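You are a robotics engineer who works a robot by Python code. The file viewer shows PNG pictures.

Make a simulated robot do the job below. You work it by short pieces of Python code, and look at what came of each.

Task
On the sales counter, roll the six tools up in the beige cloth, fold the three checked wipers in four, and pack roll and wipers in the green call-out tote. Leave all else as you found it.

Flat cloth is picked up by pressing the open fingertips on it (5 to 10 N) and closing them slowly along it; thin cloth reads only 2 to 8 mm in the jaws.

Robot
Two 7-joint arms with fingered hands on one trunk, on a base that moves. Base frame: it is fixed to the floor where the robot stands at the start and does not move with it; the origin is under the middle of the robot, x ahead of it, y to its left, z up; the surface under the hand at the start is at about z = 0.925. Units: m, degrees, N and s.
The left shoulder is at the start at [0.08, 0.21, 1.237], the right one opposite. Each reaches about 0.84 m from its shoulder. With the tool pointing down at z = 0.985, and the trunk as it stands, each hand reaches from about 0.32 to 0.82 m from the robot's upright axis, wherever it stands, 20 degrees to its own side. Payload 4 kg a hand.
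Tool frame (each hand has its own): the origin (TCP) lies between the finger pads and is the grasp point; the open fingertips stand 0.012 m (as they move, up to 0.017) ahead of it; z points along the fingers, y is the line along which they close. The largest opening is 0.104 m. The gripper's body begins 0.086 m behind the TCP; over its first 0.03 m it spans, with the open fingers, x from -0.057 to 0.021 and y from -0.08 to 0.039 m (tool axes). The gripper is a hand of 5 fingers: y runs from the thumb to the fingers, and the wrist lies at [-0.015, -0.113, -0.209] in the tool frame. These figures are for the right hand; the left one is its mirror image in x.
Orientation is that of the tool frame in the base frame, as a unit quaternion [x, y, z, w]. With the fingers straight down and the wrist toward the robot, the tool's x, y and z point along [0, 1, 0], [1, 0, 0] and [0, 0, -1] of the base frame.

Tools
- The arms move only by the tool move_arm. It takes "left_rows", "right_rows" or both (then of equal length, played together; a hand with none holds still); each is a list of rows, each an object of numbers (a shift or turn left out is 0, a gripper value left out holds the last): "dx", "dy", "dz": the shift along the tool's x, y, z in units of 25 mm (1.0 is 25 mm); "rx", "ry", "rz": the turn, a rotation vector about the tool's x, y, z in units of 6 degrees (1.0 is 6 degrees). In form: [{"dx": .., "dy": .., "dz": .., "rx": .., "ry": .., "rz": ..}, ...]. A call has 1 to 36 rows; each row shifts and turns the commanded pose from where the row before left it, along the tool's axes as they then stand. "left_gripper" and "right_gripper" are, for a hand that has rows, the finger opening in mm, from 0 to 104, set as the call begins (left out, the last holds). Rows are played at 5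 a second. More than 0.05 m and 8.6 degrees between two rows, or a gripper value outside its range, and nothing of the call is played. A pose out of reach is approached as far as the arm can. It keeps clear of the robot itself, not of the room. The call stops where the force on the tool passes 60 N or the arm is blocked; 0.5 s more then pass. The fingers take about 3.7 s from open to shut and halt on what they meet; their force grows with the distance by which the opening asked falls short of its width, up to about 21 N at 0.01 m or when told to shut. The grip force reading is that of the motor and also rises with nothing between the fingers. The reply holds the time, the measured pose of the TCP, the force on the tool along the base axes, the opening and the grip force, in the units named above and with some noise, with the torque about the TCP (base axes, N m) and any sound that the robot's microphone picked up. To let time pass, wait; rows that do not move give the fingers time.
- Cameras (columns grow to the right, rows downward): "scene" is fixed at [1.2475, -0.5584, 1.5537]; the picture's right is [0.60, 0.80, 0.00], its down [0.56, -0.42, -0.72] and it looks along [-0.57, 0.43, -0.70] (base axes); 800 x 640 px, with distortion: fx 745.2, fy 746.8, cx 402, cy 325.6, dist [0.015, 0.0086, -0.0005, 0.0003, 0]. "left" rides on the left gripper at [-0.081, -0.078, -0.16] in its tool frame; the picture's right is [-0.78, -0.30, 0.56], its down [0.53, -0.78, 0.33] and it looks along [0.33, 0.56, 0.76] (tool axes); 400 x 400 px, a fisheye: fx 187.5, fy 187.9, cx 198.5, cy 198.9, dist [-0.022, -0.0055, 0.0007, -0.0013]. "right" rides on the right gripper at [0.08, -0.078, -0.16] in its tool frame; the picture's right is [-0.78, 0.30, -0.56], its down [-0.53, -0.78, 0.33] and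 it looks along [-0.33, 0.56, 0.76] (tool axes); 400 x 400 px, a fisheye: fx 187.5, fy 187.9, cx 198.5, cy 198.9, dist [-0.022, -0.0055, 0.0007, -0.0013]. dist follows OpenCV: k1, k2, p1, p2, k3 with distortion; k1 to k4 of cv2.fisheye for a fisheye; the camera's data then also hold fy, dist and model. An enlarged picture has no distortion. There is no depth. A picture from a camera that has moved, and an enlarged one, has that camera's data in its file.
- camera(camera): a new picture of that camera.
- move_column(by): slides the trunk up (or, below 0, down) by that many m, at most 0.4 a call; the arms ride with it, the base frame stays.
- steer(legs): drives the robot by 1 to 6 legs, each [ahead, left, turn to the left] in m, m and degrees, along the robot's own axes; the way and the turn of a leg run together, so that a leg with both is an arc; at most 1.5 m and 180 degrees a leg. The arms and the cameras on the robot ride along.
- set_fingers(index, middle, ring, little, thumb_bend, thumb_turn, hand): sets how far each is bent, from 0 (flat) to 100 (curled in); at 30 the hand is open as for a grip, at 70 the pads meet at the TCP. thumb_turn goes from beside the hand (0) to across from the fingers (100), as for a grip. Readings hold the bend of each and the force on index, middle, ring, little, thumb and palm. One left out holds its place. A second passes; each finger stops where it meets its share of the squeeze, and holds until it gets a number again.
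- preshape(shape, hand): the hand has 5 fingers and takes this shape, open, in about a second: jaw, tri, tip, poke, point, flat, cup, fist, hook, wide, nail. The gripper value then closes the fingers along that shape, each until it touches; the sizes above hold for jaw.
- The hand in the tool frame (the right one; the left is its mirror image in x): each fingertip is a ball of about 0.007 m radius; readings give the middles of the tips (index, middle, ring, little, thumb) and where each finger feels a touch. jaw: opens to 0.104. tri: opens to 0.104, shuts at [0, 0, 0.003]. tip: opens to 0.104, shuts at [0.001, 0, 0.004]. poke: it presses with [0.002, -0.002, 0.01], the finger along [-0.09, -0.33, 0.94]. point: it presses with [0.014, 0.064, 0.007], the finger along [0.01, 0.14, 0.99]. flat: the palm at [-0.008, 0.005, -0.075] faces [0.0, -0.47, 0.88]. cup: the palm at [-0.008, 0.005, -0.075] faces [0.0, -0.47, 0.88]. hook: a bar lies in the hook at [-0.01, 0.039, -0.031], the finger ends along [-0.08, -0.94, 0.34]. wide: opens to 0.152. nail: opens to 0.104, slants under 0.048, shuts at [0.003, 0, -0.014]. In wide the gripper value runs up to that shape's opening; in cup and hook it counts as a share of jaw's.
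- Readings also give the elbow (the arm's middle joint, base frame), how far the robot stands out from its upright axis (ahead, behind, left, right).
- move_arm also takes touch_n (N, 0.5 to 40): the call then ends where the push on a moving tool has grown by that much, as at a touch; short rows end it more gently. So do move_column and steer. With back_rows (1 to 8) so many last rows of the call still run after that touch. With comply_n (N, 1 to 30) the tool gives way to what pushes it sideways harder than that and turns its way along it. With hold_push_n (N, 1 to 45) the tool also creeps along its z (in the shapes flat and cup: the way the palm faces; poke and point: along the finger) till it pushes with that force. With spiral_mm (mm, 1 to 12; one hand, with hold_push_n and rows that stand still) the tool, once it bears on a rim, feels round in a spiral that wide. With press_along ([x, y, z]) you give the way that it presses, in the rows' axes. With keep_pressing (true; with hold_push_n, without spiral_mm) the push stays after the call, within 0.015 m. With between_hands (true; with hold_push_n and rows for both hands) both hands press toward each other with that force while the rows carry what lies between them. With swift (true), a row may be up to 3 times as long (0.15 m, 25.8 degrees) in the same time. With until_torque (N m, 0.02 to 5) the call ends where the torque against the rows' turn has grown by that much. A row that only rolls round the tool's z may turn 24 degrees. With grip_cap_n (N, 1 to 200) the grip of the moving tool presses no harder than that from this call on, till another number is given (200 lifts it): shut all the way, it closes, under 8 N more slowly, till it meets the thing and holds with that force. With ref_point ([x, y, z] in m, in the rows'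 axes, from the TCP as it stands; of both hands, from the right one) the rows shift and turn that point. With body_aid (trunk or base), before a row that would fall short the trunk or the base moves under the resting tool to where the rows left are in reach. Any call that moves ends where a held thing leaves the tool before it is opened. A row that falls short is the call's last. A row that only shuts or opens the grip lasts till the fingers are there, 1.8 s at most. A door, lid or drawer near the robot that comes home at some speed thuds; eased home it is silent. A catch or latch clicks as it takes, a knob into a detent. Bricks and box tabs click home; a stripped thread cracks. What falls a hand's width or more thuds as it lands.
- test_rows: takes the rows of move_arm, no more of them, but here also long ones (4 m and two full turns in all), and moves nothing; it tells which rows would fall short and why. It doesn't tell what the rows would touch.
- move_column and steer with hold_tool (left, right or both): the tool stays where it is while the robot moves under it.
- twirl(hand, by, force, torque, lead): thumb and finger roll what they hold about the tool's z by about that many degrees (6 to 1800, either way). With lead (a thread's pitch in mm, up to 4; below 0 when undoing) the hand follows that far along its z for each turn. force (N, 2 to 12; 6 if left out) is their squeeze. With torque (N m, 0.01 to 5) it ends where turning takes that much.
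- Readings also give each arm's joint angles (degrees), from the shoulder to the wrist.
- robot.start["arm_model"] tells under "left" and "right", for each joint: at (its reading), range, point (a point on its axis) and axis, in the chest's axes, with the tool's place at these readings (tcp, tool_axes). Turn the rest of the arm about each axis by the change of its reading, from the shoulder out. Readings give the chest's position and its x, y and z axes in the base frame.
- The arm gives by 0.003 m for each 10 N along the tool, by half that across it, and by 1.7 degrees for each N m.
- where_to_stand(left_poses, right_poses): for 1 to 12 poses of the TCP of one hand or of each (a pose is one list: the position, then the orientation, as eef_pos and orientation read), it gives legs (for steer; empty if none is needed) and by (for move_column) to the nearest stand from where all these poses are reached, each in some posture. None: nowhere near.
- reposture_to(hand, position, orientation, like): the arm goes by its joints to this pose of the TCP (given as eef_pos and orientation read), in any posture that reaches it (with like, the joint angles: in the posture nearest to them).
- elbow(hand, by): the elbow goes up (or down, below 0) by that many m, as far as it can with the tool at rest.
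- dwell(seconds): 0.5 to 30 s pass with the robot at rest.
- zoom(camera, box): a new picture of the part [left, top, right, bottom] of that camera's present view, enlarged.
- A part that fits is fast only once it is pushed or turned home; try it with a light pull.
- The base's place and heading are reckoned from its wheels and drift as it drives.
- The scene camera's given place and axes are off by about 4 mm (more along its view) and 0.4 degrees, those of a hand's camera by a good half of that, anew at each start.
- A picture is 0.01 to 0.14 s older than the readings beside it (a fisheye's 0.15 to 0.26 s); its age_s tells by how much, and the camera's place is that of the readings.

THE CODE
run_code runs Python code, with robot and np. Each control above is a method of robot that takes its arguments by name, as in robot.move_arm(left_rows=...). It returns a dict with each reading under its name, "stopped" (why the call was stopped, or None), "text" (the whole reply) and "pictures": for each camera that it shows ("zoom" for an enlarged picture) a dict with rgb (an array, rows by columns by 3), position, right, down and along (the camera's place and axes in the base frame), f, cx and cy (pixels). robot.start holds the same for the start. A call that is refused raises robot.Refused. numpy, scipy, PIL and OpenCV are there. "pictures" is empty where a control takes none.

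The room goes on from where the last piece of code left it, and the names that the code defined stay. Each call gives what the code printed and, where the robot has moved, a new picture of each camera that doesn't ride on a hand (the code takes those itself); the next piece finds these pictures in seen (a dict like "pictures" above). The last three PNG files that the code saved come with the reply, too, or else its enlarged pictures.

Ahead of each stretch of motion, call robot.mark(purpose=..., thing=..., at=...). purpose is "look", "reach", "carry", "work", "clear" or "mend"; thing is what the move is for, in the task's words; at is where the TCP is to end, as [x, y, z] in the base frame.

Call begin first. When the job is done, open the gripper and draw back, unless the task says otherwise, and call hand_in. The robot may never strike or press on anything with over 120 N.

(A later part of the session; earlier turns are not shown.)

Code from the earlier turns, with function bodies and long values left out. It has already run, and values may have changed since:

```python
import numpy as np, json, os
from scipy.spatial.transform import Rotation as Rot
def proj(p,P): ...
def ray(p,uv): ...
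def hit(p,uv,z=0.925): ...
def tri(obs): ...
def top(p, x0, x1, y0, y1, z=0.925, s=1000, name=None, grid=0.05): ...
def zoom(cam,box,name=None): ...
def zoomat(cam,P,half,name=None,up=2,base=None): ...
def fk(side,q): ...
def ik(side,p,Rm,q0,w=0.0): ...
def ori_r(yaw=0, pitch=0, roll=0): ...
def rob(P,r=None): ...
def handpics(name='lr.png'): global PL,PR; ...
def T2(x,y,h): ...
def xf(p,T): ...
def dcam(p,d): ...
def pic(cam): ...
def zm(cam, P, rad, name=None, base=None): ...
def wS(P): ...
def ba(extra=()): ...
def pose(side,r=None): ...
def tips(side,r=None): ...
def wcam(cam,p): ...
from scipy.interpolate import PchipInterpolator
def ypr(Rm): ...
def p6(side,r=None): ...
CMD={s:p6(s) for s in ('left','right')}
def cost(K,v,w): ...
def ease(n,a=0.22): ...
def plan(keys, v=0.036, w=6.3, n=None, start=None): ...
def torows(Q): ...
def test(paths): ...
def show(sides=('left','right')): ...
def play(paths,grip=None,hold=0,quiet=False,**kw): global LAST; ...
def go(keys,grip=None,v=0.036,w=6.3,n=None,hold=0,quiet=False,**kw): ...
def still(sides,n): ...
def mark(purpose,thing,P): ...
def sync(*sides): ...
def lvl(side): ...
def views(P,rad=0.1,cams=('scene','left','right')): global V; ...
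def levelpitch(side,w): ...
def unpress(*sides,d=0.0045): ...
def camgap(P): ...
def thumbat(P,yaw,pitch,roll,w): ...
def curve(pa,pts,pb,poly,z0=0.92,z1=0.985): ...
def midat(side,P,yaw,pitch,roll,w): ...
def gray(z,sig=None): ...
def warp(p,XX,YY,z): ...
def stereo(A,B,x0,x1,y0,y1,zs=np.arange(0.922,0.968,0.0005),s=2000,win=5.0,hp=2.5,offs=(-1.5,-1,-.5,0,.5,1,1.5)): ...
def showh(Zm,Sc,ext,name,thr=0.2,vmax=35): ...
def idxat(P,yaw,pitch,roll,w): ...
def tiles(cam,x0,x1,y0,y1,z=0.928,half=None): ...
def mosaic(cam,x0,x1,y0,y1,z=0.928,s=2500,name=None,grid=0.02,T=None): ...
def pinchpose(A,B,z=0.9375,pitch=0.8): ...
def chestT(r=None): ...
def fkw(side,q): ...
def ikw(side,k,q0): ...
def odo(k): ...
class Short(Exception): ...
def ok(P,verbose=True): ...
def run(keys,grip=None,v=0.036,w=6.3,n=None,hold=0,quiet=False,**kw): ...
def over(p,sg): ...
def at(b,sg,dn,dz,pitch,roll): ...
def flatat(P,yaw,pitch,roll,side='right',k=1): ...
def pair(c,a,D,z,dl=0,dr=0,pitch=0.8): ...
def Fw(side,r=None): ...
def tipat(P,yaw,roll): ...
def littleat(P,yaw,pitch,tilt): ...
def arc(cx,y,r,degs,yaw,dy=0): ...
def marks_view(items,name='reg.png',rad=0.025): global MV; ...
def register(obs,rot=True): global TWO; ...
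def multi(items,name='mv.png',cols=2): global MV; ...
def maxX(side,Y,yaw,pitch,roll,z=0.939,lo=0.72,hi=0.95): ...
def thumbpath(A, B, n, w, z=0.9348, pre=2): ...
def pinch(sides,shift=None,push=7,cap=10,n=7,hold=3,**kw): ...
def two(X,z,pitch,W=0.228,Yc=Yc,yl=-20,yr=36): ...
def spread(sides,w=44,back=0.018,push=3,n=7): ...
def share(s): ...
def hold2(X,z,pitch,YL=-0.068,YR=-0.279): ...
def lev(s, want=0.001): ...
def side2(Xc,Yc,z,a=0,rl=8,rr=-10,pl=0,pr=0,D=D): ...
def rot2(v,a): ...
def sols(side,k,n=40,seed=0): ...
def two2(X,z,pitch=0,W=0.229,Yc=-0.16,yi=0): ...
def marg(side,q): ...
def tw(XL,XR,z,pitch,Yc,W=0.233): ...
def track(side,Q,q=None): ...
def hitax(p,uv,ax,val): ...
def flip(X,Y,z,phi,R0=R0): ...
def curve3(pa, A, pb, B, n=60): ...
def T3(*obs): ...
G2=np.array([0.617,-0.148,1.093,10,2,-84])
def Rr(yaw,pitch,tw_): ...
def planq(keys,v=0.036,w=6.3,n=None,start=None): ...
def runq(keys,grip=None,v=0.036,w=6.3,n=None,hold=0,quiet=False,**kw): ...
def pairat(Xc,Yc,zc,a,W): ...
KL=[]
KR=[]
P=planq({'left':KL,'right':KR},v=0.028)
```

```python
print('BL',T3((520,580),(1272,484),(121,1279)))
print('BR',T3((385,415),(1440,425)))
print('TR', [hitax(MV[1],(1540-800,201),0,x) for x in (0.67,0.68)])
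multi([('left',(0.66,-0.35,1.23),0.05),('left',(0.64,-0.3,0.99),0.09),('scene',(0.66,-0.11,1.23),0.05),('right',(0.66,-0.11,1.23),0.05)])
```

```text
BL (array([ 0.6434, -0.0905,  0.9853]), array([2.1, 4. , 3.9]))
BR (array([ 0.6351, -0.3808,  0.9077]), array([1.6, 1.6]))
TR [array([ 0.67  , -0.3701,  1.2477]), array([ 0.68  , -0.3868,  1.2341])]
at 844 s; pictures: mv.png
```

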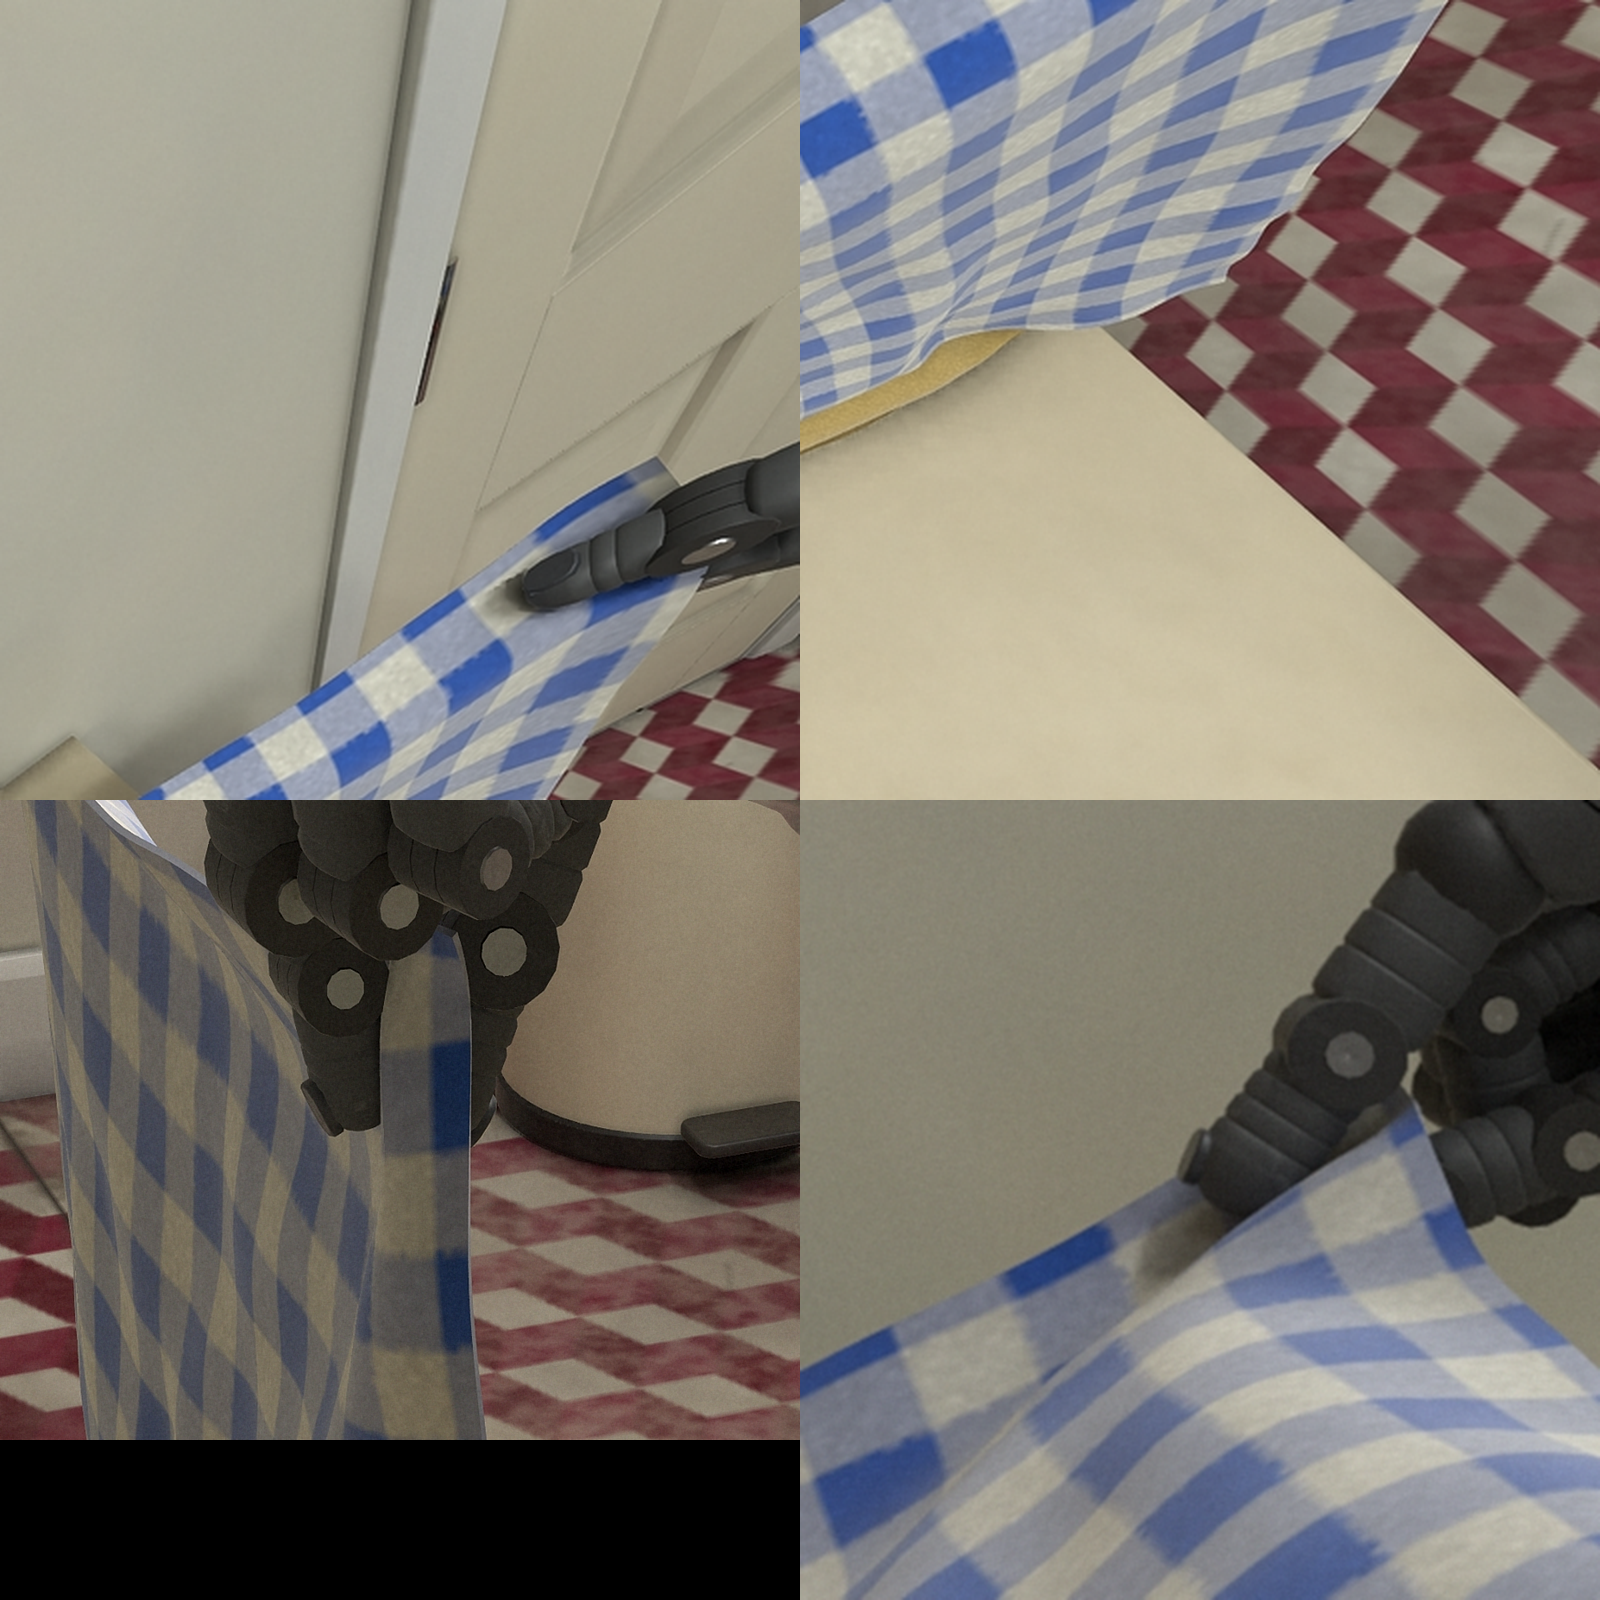

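```python
Wb=0.235; Yc=-0.231
def pr(X,z,pL,oR,Yc=Yc,W=Wb,dX=0): return np.r_[X,Yc+W/2,z,0,pL,0],np.r_[X+dX,Yc-W/2,z,oR]
ks=[pr(0.715,1.228,8,Rr(58,64,22),dX=0.008),pr(0.705,1.200,8,Rr(58,64,24),dX=0.008),pr(0.655,1.182,6,Rr(62,65,28),dX=0.008),pr(0.585,1.158,4,Rr(64,66,32),dX=0.008),pr(0.50,1.09,4,Rr(64,66,34),dX=0.006),pr(0.44,1.04,4,Rr(62,66,32),dX=0.004)]
P=planq({'left':[k[0] for k in ks],'right':[k[1] for k in ks]},v=0.026); print(ok(P)); track('right',P['right'][::4])
assert ok(P)
mark('work','blue checked wiper',ks[-1][1])
play(P,hold=1)
multi([('scene',(0.55,-0.23,0.96),0.17),('left',(0.56,-0.23,0.93),0.16),('right',(0.56,-0.23,0.93),0.16)])
mosaic('scene',0.42,0.70,-0.40,-0.04,name='m.png');
```

```text
True
[  0.66   -0.348   1.24  121.553  64.596 -62.305] e 0.0 q [ 18.  60.  -3.  48. 114. -81. -99.] elb [ 0.32 -0.49  1.07] wr [ 0.59 -0.57  1.18]
[  0.722  -0.348   1.23  108.223  66.946 -54.189] e 0.0 q [  16.   68.   -2.   32.  113.  -76. -105.] elb [ 0.34 -0.49  1.11] wr [ 0.62 -0.56  1.18]
[  0.654  -0.349   1.179 125.231  62.879 -68.455] e 0.0 q [  18.   53.   -2.   47.  115.  -84. -109.] elb [ 0.3  -0.48  1.05] wr [ 0.58 -0.57  1.12]
[  0.565  -0.349   1.14  133.55   59.74  -75.594] e 0.0 q [  21.   36.   -1.   67.  116.  -89. -108.] elb [ 0.23 -0.47  0.99] wr [ 0.5  -0.57  1.08]
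[  0.488  -0.349   1.076 134.513  59.212 -77.3  ] e 0.0 q [  24.   20.    0.   78.  116.  -96. -113.] elb [ 0.15 -0.44  0.95] wr [ 0.42 -0.57  1.01]
[  0.444  -0.349   1.04  131.895  61.154 -75.885] e 0.0 q [  27.   10.    2.   82.  116.  -99. -115.] elb [ 0.11 -0.42  0.94] wr [ 0.37 -0.57  0.97]
left [ 0.4399 -0.1126  1.0388  0.0693  3.9597  0.6441] err mm [-0.1  0.9 -1.2] F [0.7, 0.0, 1.0] open 0.0 grip 9.7 ff [0.0, 0.0, 0.1, 0.1, 0.1, 0.0] elbow [0.305 0.187 1.152] q [34.4, 73.4, -80.7, 122.2, 38.7, -99.9, 75.2]
right [  0.4434  -0.3489   1.0391 131.8447  61.5139 -75.956 ] err mm [-0.6 -0.4 -0.9] F [-3.1, -2.6, -0.7] open 0.0 grip 9.9 ff [0.0, 0.1, 0.1, 0.1, 0.0, 0.0] elbow [ 0.103 -0.423  0.942] q [27.0, 9.1, 1.2, 82.8, 116.3, -98.8, -114.7]
  | left joints allow a turn about the tool's z of: [240.0, -90.0]
  | right joints allow a turn about the tool's z of: [110.0, -80.0]
at 848 s; pictures: scene, mv.png, m.png
```

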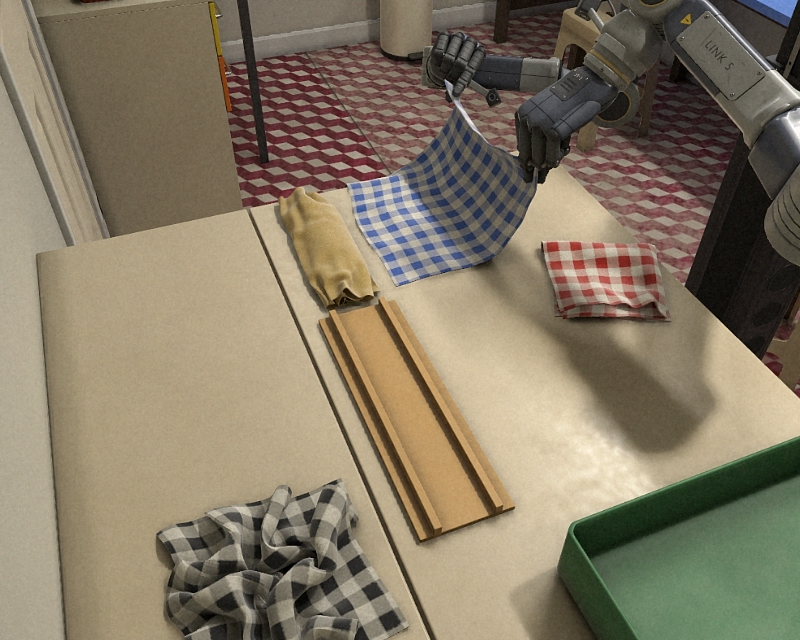

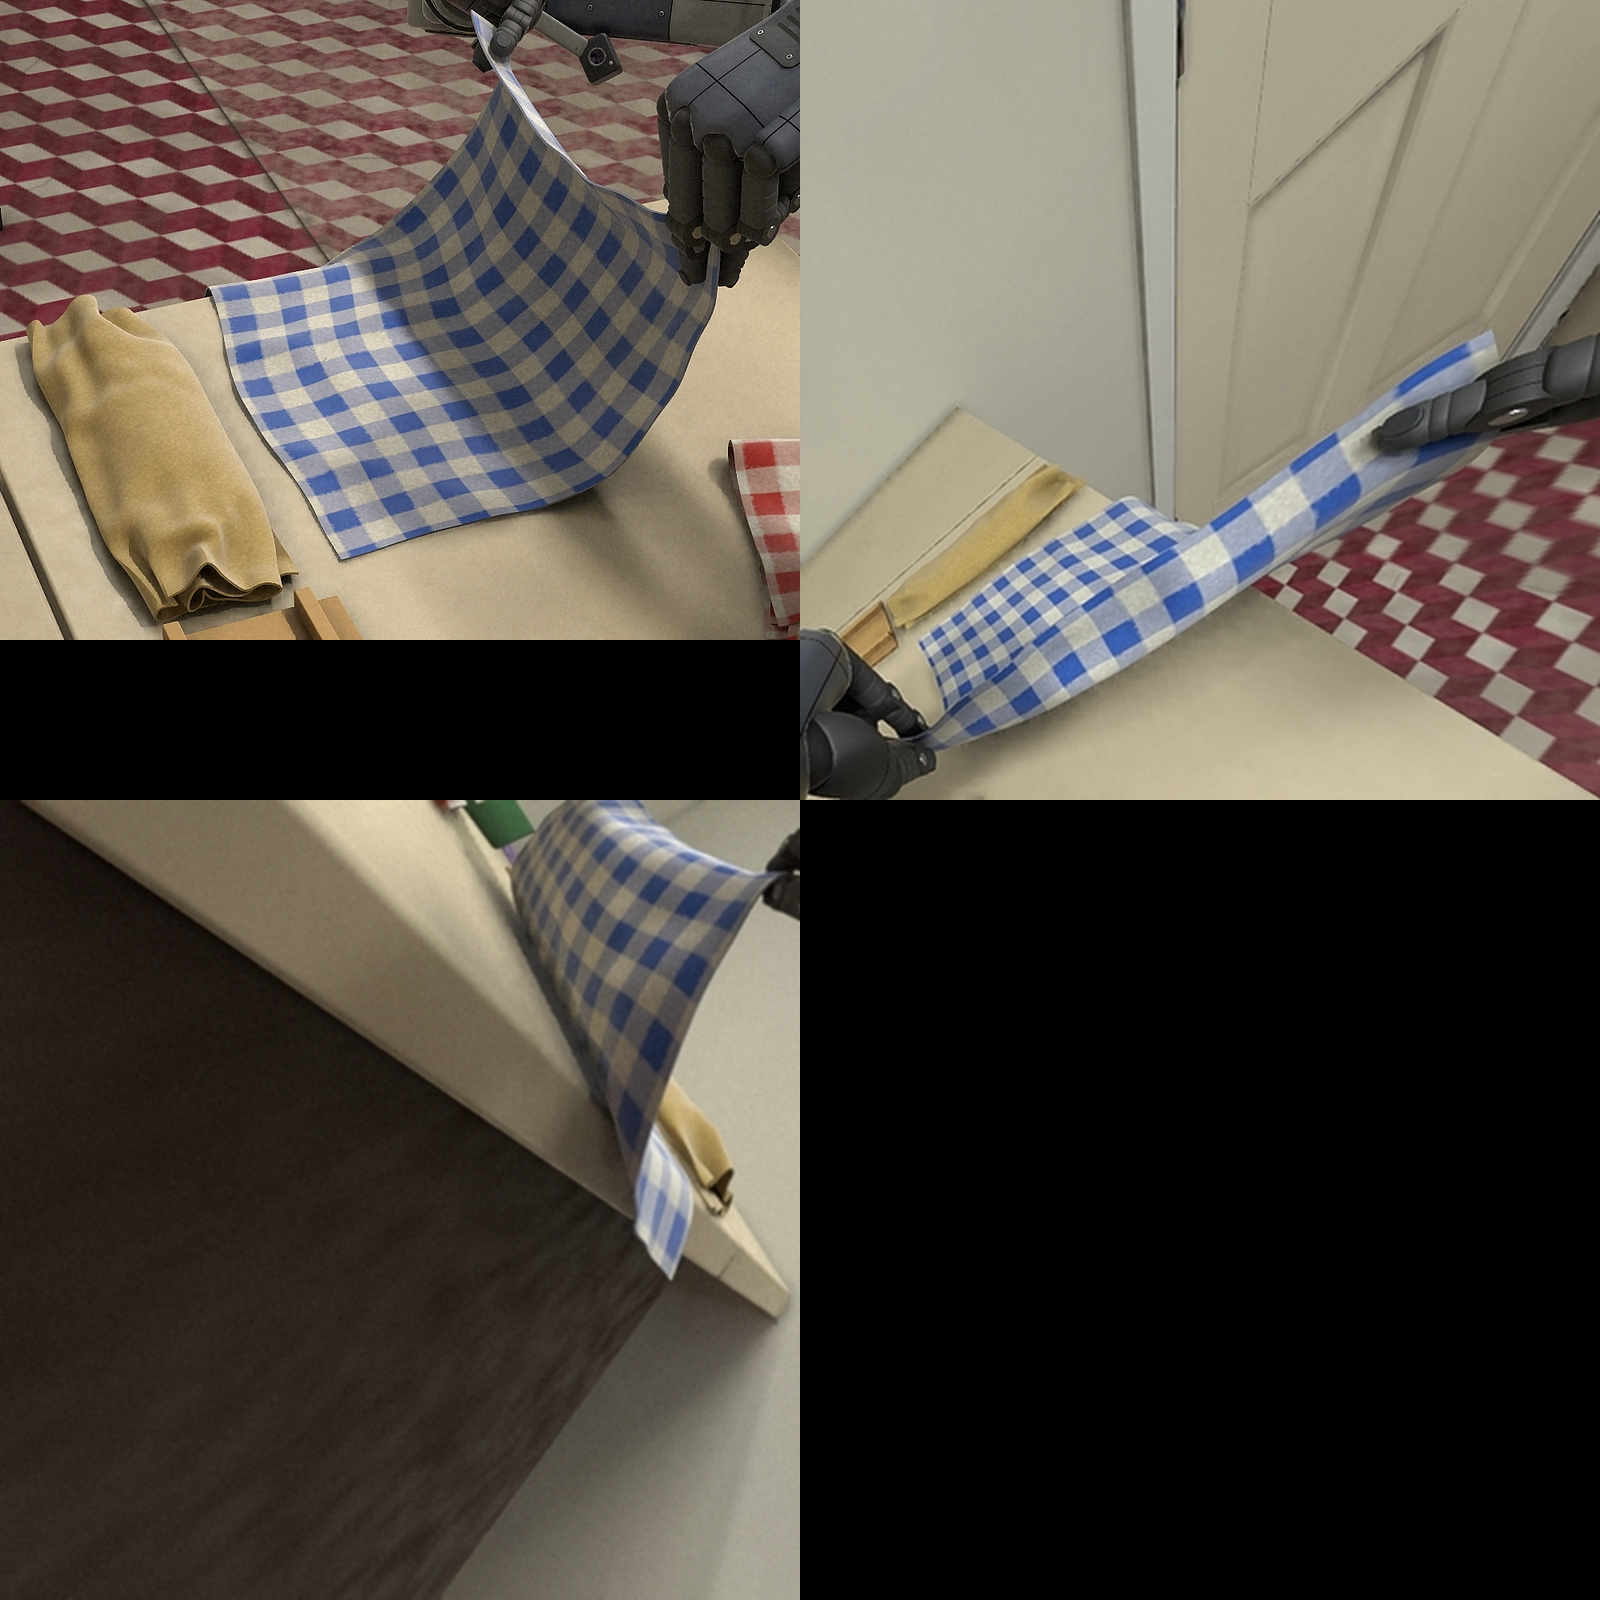

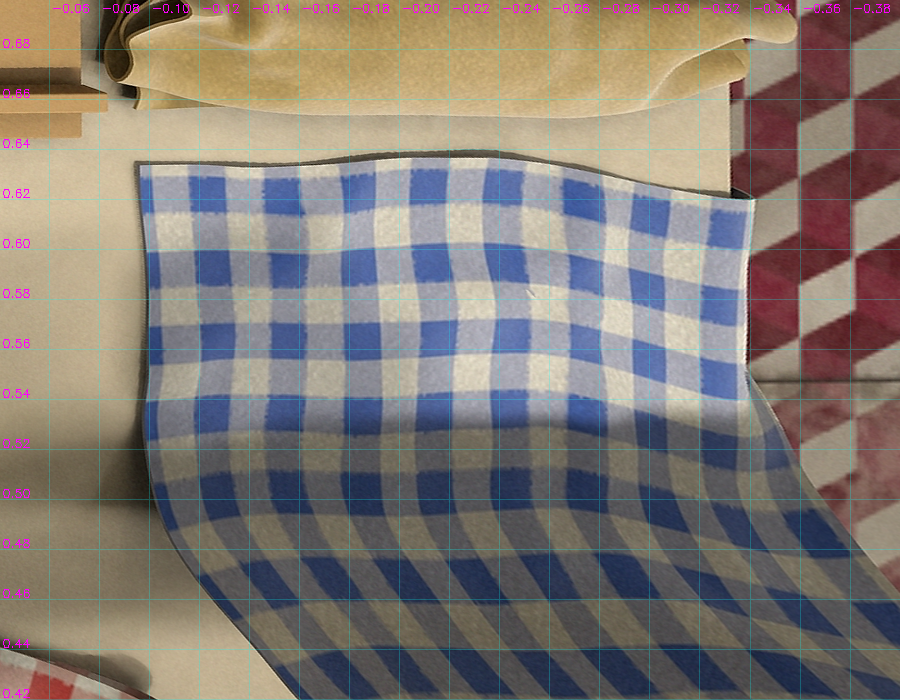

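```python
print([hitax(MV[2],(672,480),0,x) for x in (0.605,0.615)])
Yc=-0.233; Wb=0.238
ks=[pr(0.50,1.038,0,Rr(60,66,26),Yc,Wb,-0.002),pr(0.552,1.013,-10,Rr(56,67,14),Yc,Wb,-0.004),pr(0.588,0.975,-20,Rr(53,67,5),Yc,Wb,-0.006)]
kf=pr(0.607,0.948,-25,Rr(50,68,0),Yc,Wb,-0.008)
print(ok(planq({'left':[k[0] for k in ks]+[kf[0]],'right':[k[1] for k in ks]+[kf[1]]})))
runq({'left':[k[0] for k in ks],'right':[k[1] for k in ks]},v=0.024,w=4,hold=1)
multi([('scene',(0.57,-0.23,0.95),0.14),('left',(0.58,-0.28,0.93),0.13),('right',(0.58,-0.34,0.94),0.09)])
mosaic('left',0.44,0.70,-0.42,-0.06,name='m.png');
```

```text
[array([ 0.605 , -0.3659,  0.9025]), array([ 0.615 , -0.3624,  0.9008])]
True
left [  0.5868  -0.1126   0.9741   0.2947 -20.1638   0.4926] err mm [-1.2  1.4 -0.9] F [-1.5, 0.6, -1.0] open 0.0 grip 10.3 ff [0.1, 0.0, 0.1, 0.0, 0.0, 0.0] elbow [0.349 0.119 1.162] q [18.5, 75.9, -74.0, 65.6, 58.3, -86.2, 43.3]
right [  0.5811  -0.3523   0.9736  62.5898  69.6953 -10.7405] err mm [-0.9 -0.3 -1.4] F [-2.2, -1.9, 1.4] open 0.0 grip 9.8 ff [0.0, 0.0, 0.1, 0.0, 0.0, 0.0] elbow [ 0.167 -0.445  0.955] q [20.8, 22.3, -0.6, 61.1, 109.6, -77.0, -105.3]
  | left joints allow a turn about the tool's z of: [90.0, -80.0]
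  | right joints allow a turn about the tool's z of: [60.0, -90.0]
at 851 s; pictures: scene, mv.png, m.png
```

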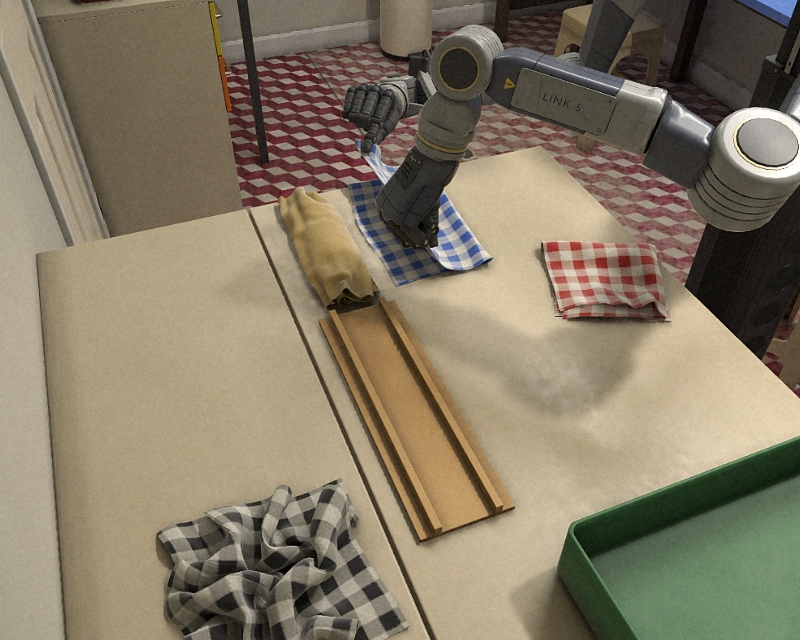

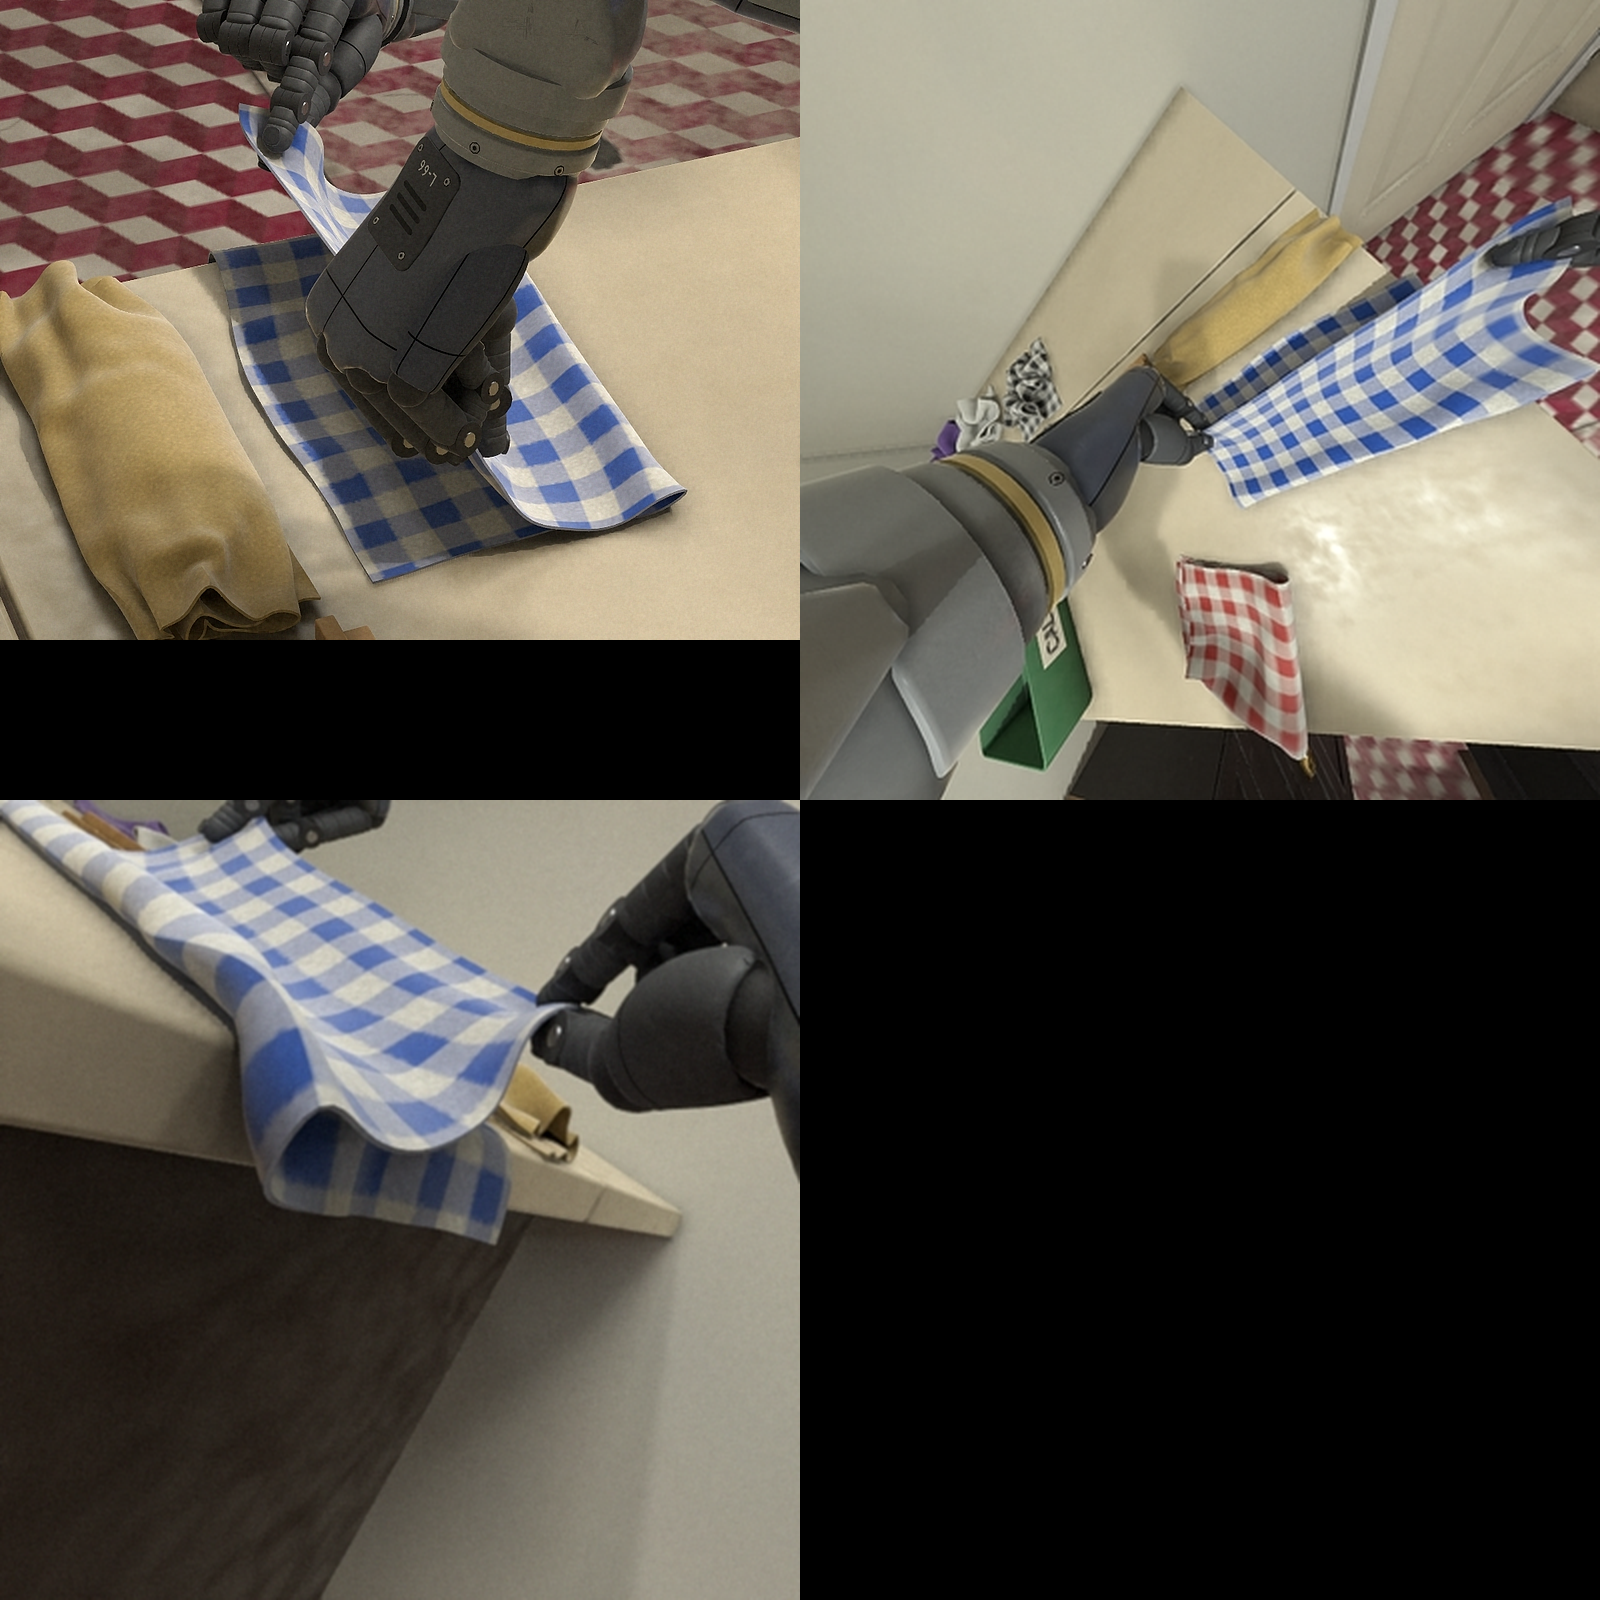

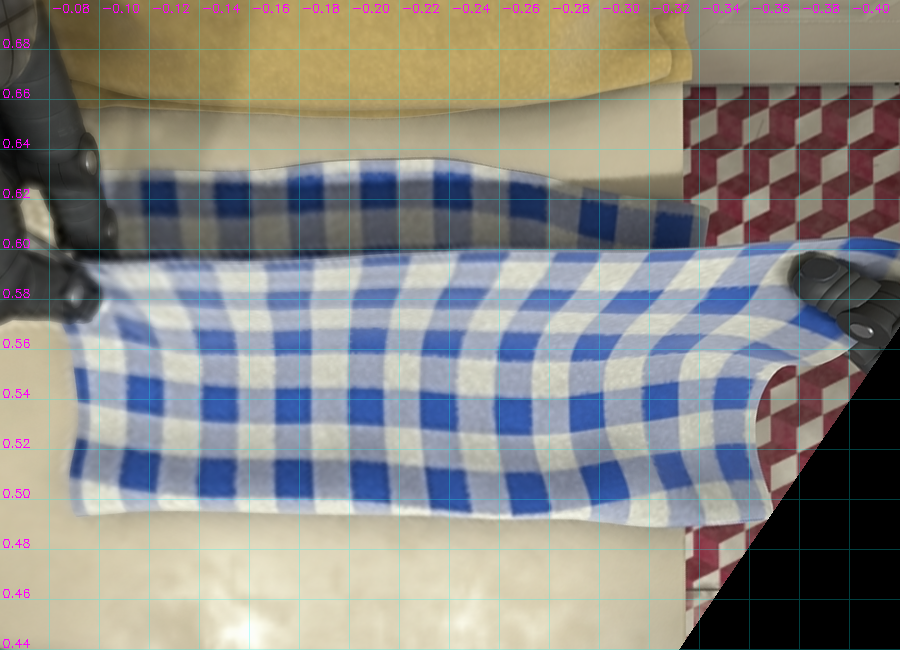

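```python
kf=pr(0.609,0.948,-25,Rr(50,68,0),-0.234,0.238,-0.006); kf[1][2]=0.945
runq({'left':[kf[0]],'right':[kf[1]]},v=0.016,w=4,quiet=True)
KL=[[0.615,-0.115,0.953,0,-24,0],[0.640,-0.112,0.973,0,-16,0],[0.63,-0.07,1.02,-8,-6,0],[0.56,0.03,1.06,-28,6,0]]
KR=[[0.603,-0.357,0.944,50,68,0],[0.595,-0.392,0.938,50,71,0],[0.565,-0.41,0.925,51,75,0],[0.53,-0.405,0.912,52,78,0]]
P=planq({'left':KL,'right':KR},v=0.02,w=4)
P={s:np.vstack([Q[:1],Q[:1],Q[:1],Q]) for s,Q in P.items()}
assert ok(P)
mark('reach','blue checked wiper',[0.555,-0.35,0.92])
play(P,grip={'left':30,'right':44},hold=1)
multi([('scene',(0.56,-0.23,0.94),0.14),('left',(0.56,-0.26,0.93),0.14),('right',(0.55,-0.35,0.915),0.08)])
mosaic('scene',0.44,0.70,-0.40,-0.06,name='m.png');
```

```text
left [  0.5597   0.0311   1.0608 -27.8556   5.7266   0.1676] err mm [-0.3  1.1  0.8] F [-2.0, -0.8, 2.0] open 0.0308 grip 0.0 ff [0.0, 0.0, 0.0, 0.1, 0.0, 0.0] elbow [0.216 0.256 1.135] q [57.5, 70.8, -67.1, 94.4, 69.7, -70.3, 1.3]
right [ 0.5293 -0.4053  0.9109 50.5071 77.8596  1.036 ] err mm [-0.7 -0.3 -1.1] F [-3.4, -1.8, 0.7] open 0.0444 grip 0.0 ff [0.0, 0.0, 0.1, 0.0, 0.0, 0.0] elbow [ 0.155 -0.452  0.954] q [28.8, 20.6, 1.8, 44.4, 115.3, -93.5, -115.9]
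  | left joints allow a turn about the tool's z of: [150.0, -180.0]
  | right joints allow a turn about the tool's z of: [260.0, -60.0]
at 857 s; pictures: scene, mv.png, m.png
```

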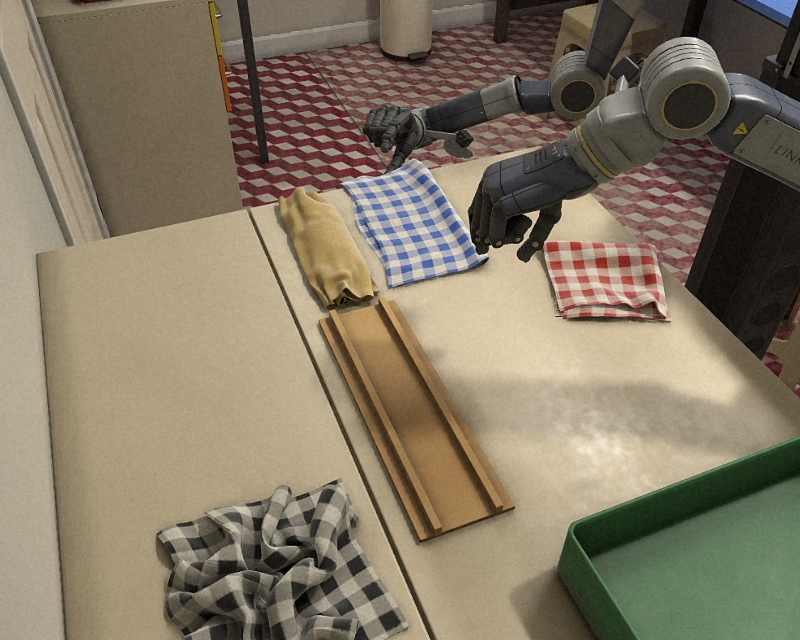

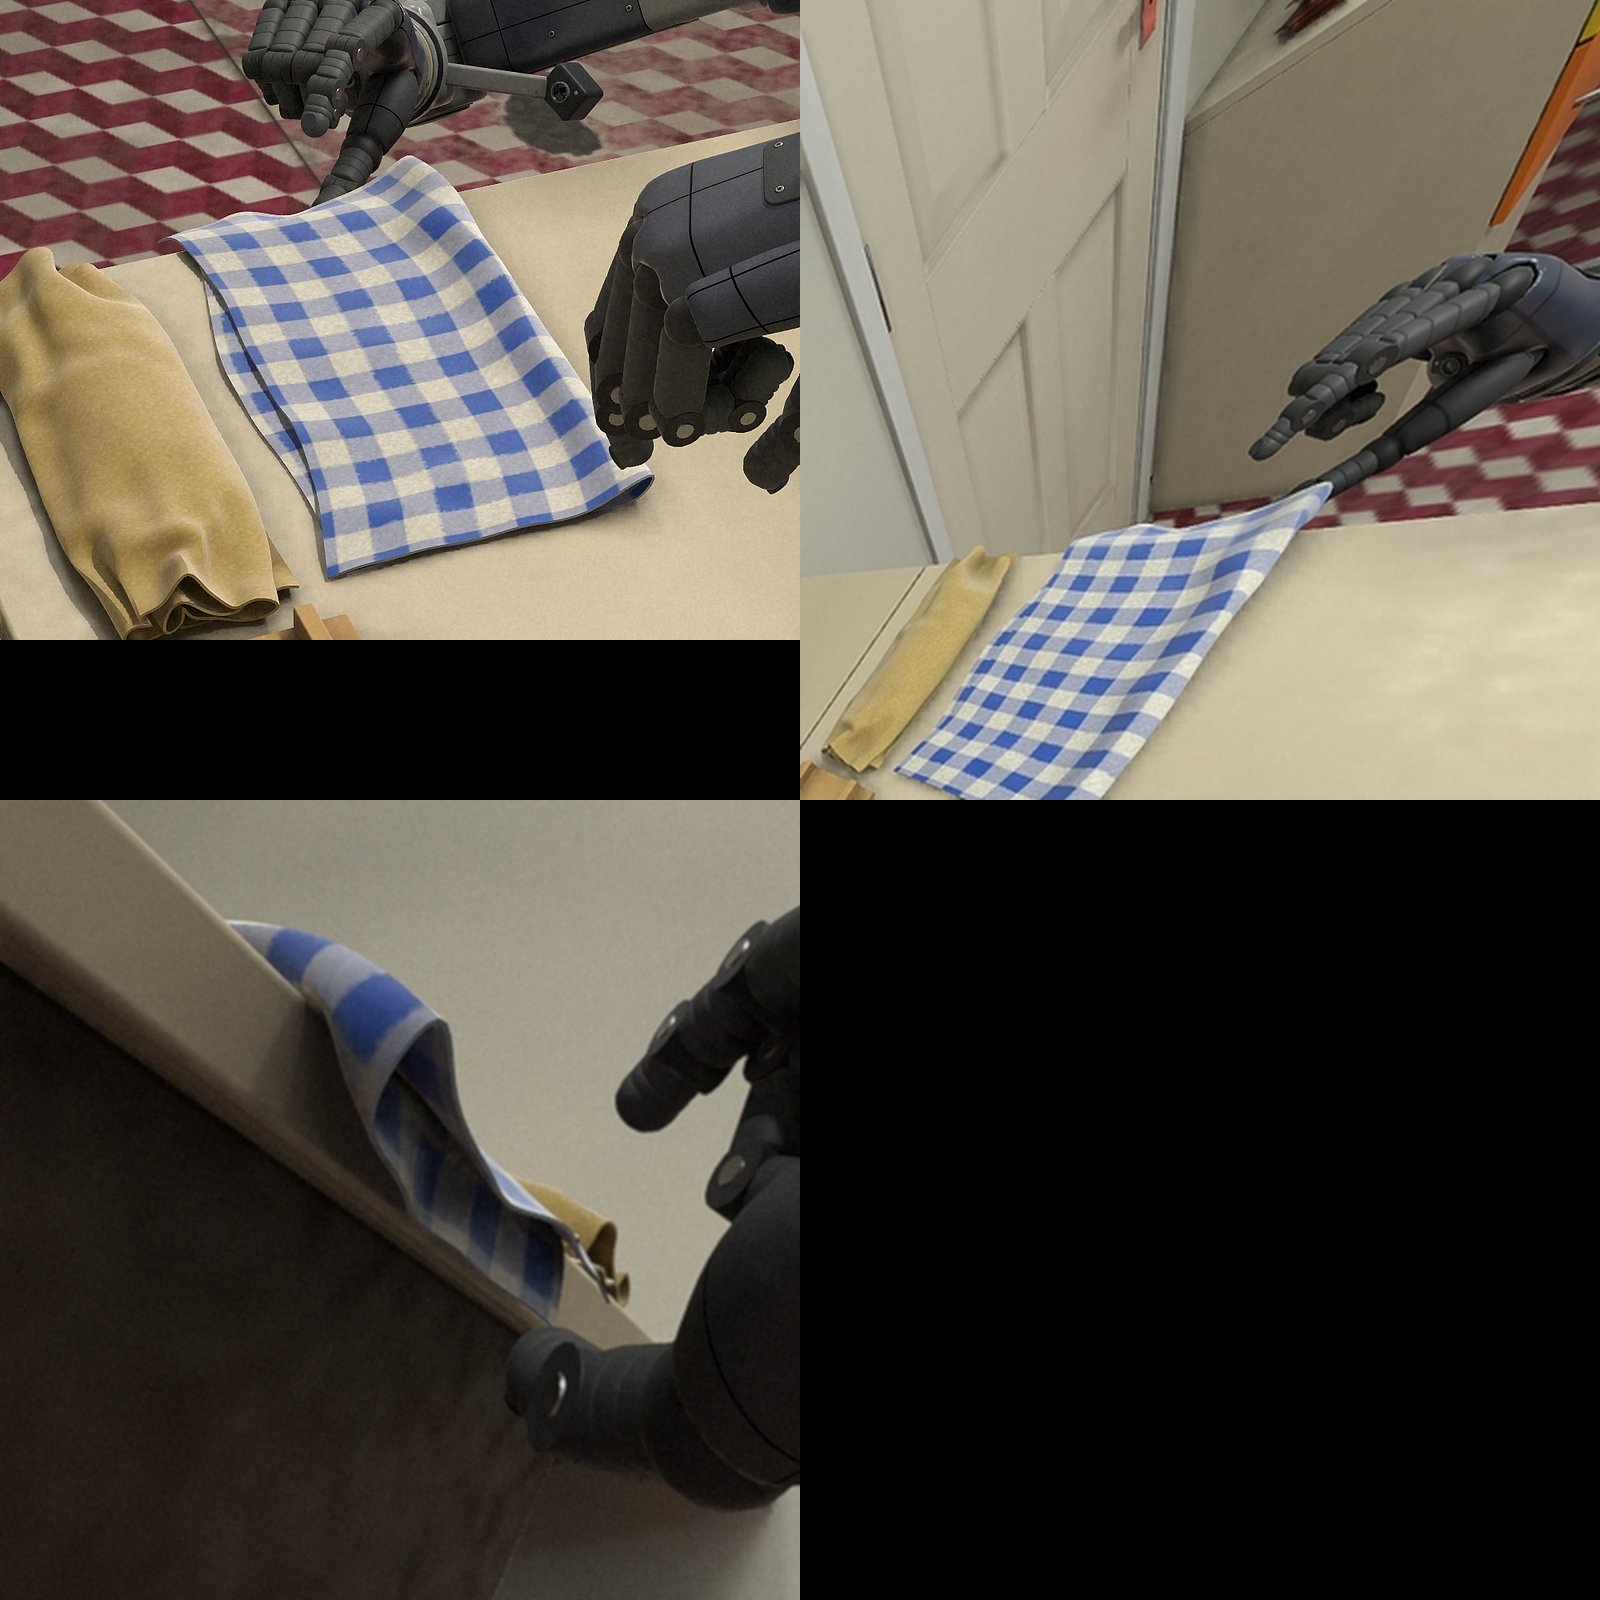

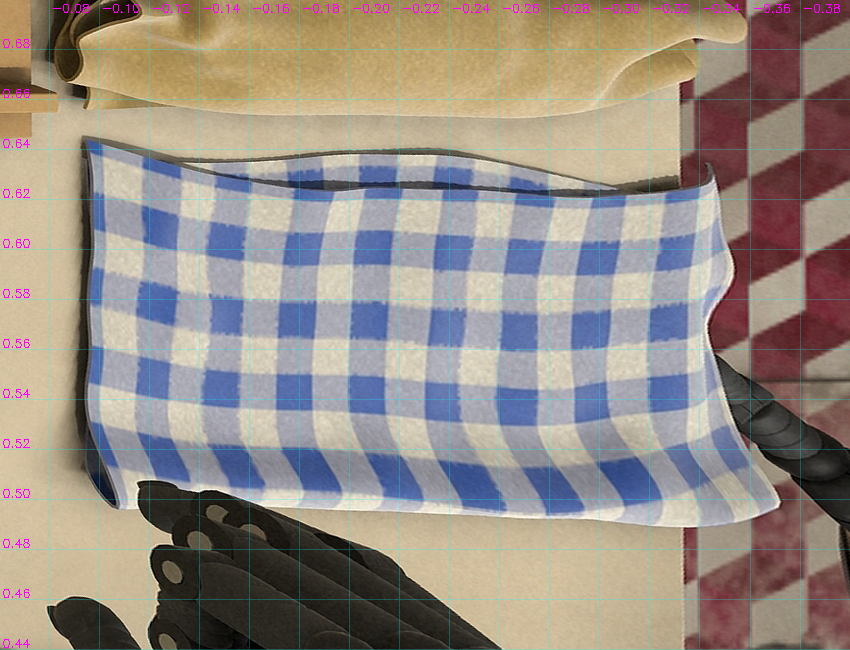

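```python
p=MV[2]
for uv in [(375,1115),(395,1170),(420,1220),(470,1262),(545,1325)]:
    u=(uv[0],uv[1]-800); out=[]
    for y in (-0.348,-0.354,-0.36,-0.366):
        q=hitax(p,u,1,y); out.append((np.round(q,3).tolist(),round(float(np.hypot(q[1]+0.337,q[2]-0.927)),3)))
    print('low',uv,out)
for uv in [(440,1020),(460,1110),(500,1190),(560,1220),(608,1300)]:
    u=(uv[0],uv[1]-800); print('top',uv,[hitax(p,u,1,y) for y in (-0.366,-0.372)])
print(T3((160,240),(608,1300)),T3((412,156),(1332,484),(440,1020)))
```

```text
low (375, 1115) [([0.522, -0.348, 0.913], 0.017), ([0.515, -0.354, 0.911], 0.023), ([0.508, -0.36, 0.91], 0.029), ([0.501, -0.366, 0.908], 0.035)]
low (395, 1170) [([0.537, -0.348, 0.907], 0.023), ([0.53, -0.354, 0.905], 0.027), ([0.522, -0.36, 0.904], 0.033), ([0.515, -0.366, 0.902], 0.038)]
low (420, 1220) [([0.554, -0.348, 0.902], 0.027), ([0.546, -0.354, 0.9], 0.032), ([0.538, -0.36, 0.899], 0.036), ([0.53, -0.366, 0.898], 0.041)]
low (470, 1262) [([0.582, -0.348, 0.901], 0.028), ([0.572, -0.354, 0.9], 0.032), ([0.563, -0.36, 0.898], 0.037), ([0.554, -0.366, 0.897], 0.042)]
low (545, 1325) [([0.635, -0.348, 0.9], 0.029), ([0.623, -0.354, 0.899], 0.033), ([0.611, -0.36, 0.898], 0.037), ([0.6, -0.366, 0.896], 0.042)]
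top (440, 1020) [array([ 0.5038, -0.366 ,  0.9306]), array([ 0.4968, -0.372 ,  0.9275])]
top (460, 1110) [array([ 0.5235, -0.366 ,  0.9205]), array([ 0.5156, -0.372 ,  0.9179])]
top (500, 1190) [array([ 0.5511, -0.366 ,  0.914 ]), array([ 0.5418, -0.372 ,  0.9118])]
top (560, 1220) [array([ 0.5826, -0.366 ,  0.9194]), array([ 0.5718, -0.372 ,  0.9169])]
top (608, 1300) [array([ 0.6292, -0.366 ,  0.9129]), array([ 0.6161, -0.372 ,  0.9107])]
(array([ 0.6268, -0.3671,  0.9125]), array([0., 0.])) (array([ 0.4957, -0.3726,  0.9263]), array([0.6, 1.2, 0.8]))
at 857 s; pictures: none, as the robot has not moved
```

```python
g1=np.array([0.559,-0.350,0.913,52,78,0]); g2=np.array([0.560,-0.350,0.932,52,74,0])
run({'right':[g1]},v=0.014,quiet=True)
ts=np.array([0,0.2,0.4,0.58,0.74,0.87,0.96,1])
P={'right':np.array([g1+(g2-g1)*t for t in ts])}
play(P,grip={'right':0},hold=3,grip_cap_n=10)
multi([('scene',(0.56,-0.33,0.93),0.10),('right',(0.56,-0.35,0.925),0.07)])
print(tips('right'))
```

```text
right [ 0.5595 -0.3506  0.9314 49.7529 74.3376  1.943 ] err mm [-0.5 -0.6 -0.6] F [-4.0, -0.9, 0.9] open 0.0 grip 9.9 ff [0.0, 0.0, 0.0, 0.0, 0.0, 0.0] elbow [ 0.152 -0.437  0.951] q [20.1, 18.9, 0.8, 53.6, 115.8, -80.9, -112.6]
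  | right joints allow a turn about the tool's z of: [70.0, -80.0]
[[ 0.5613 -0.3449  0.9347]
 [ 0.5357 -0.3957  0.9407]
 [ 0.5432 -0.411   0.9404]
 [ 0.5472 -0.4234  0.9406]
 [ 0.5602 -0.3497  0.9207]]
at 862 s; pictures: scene, mv.png
```

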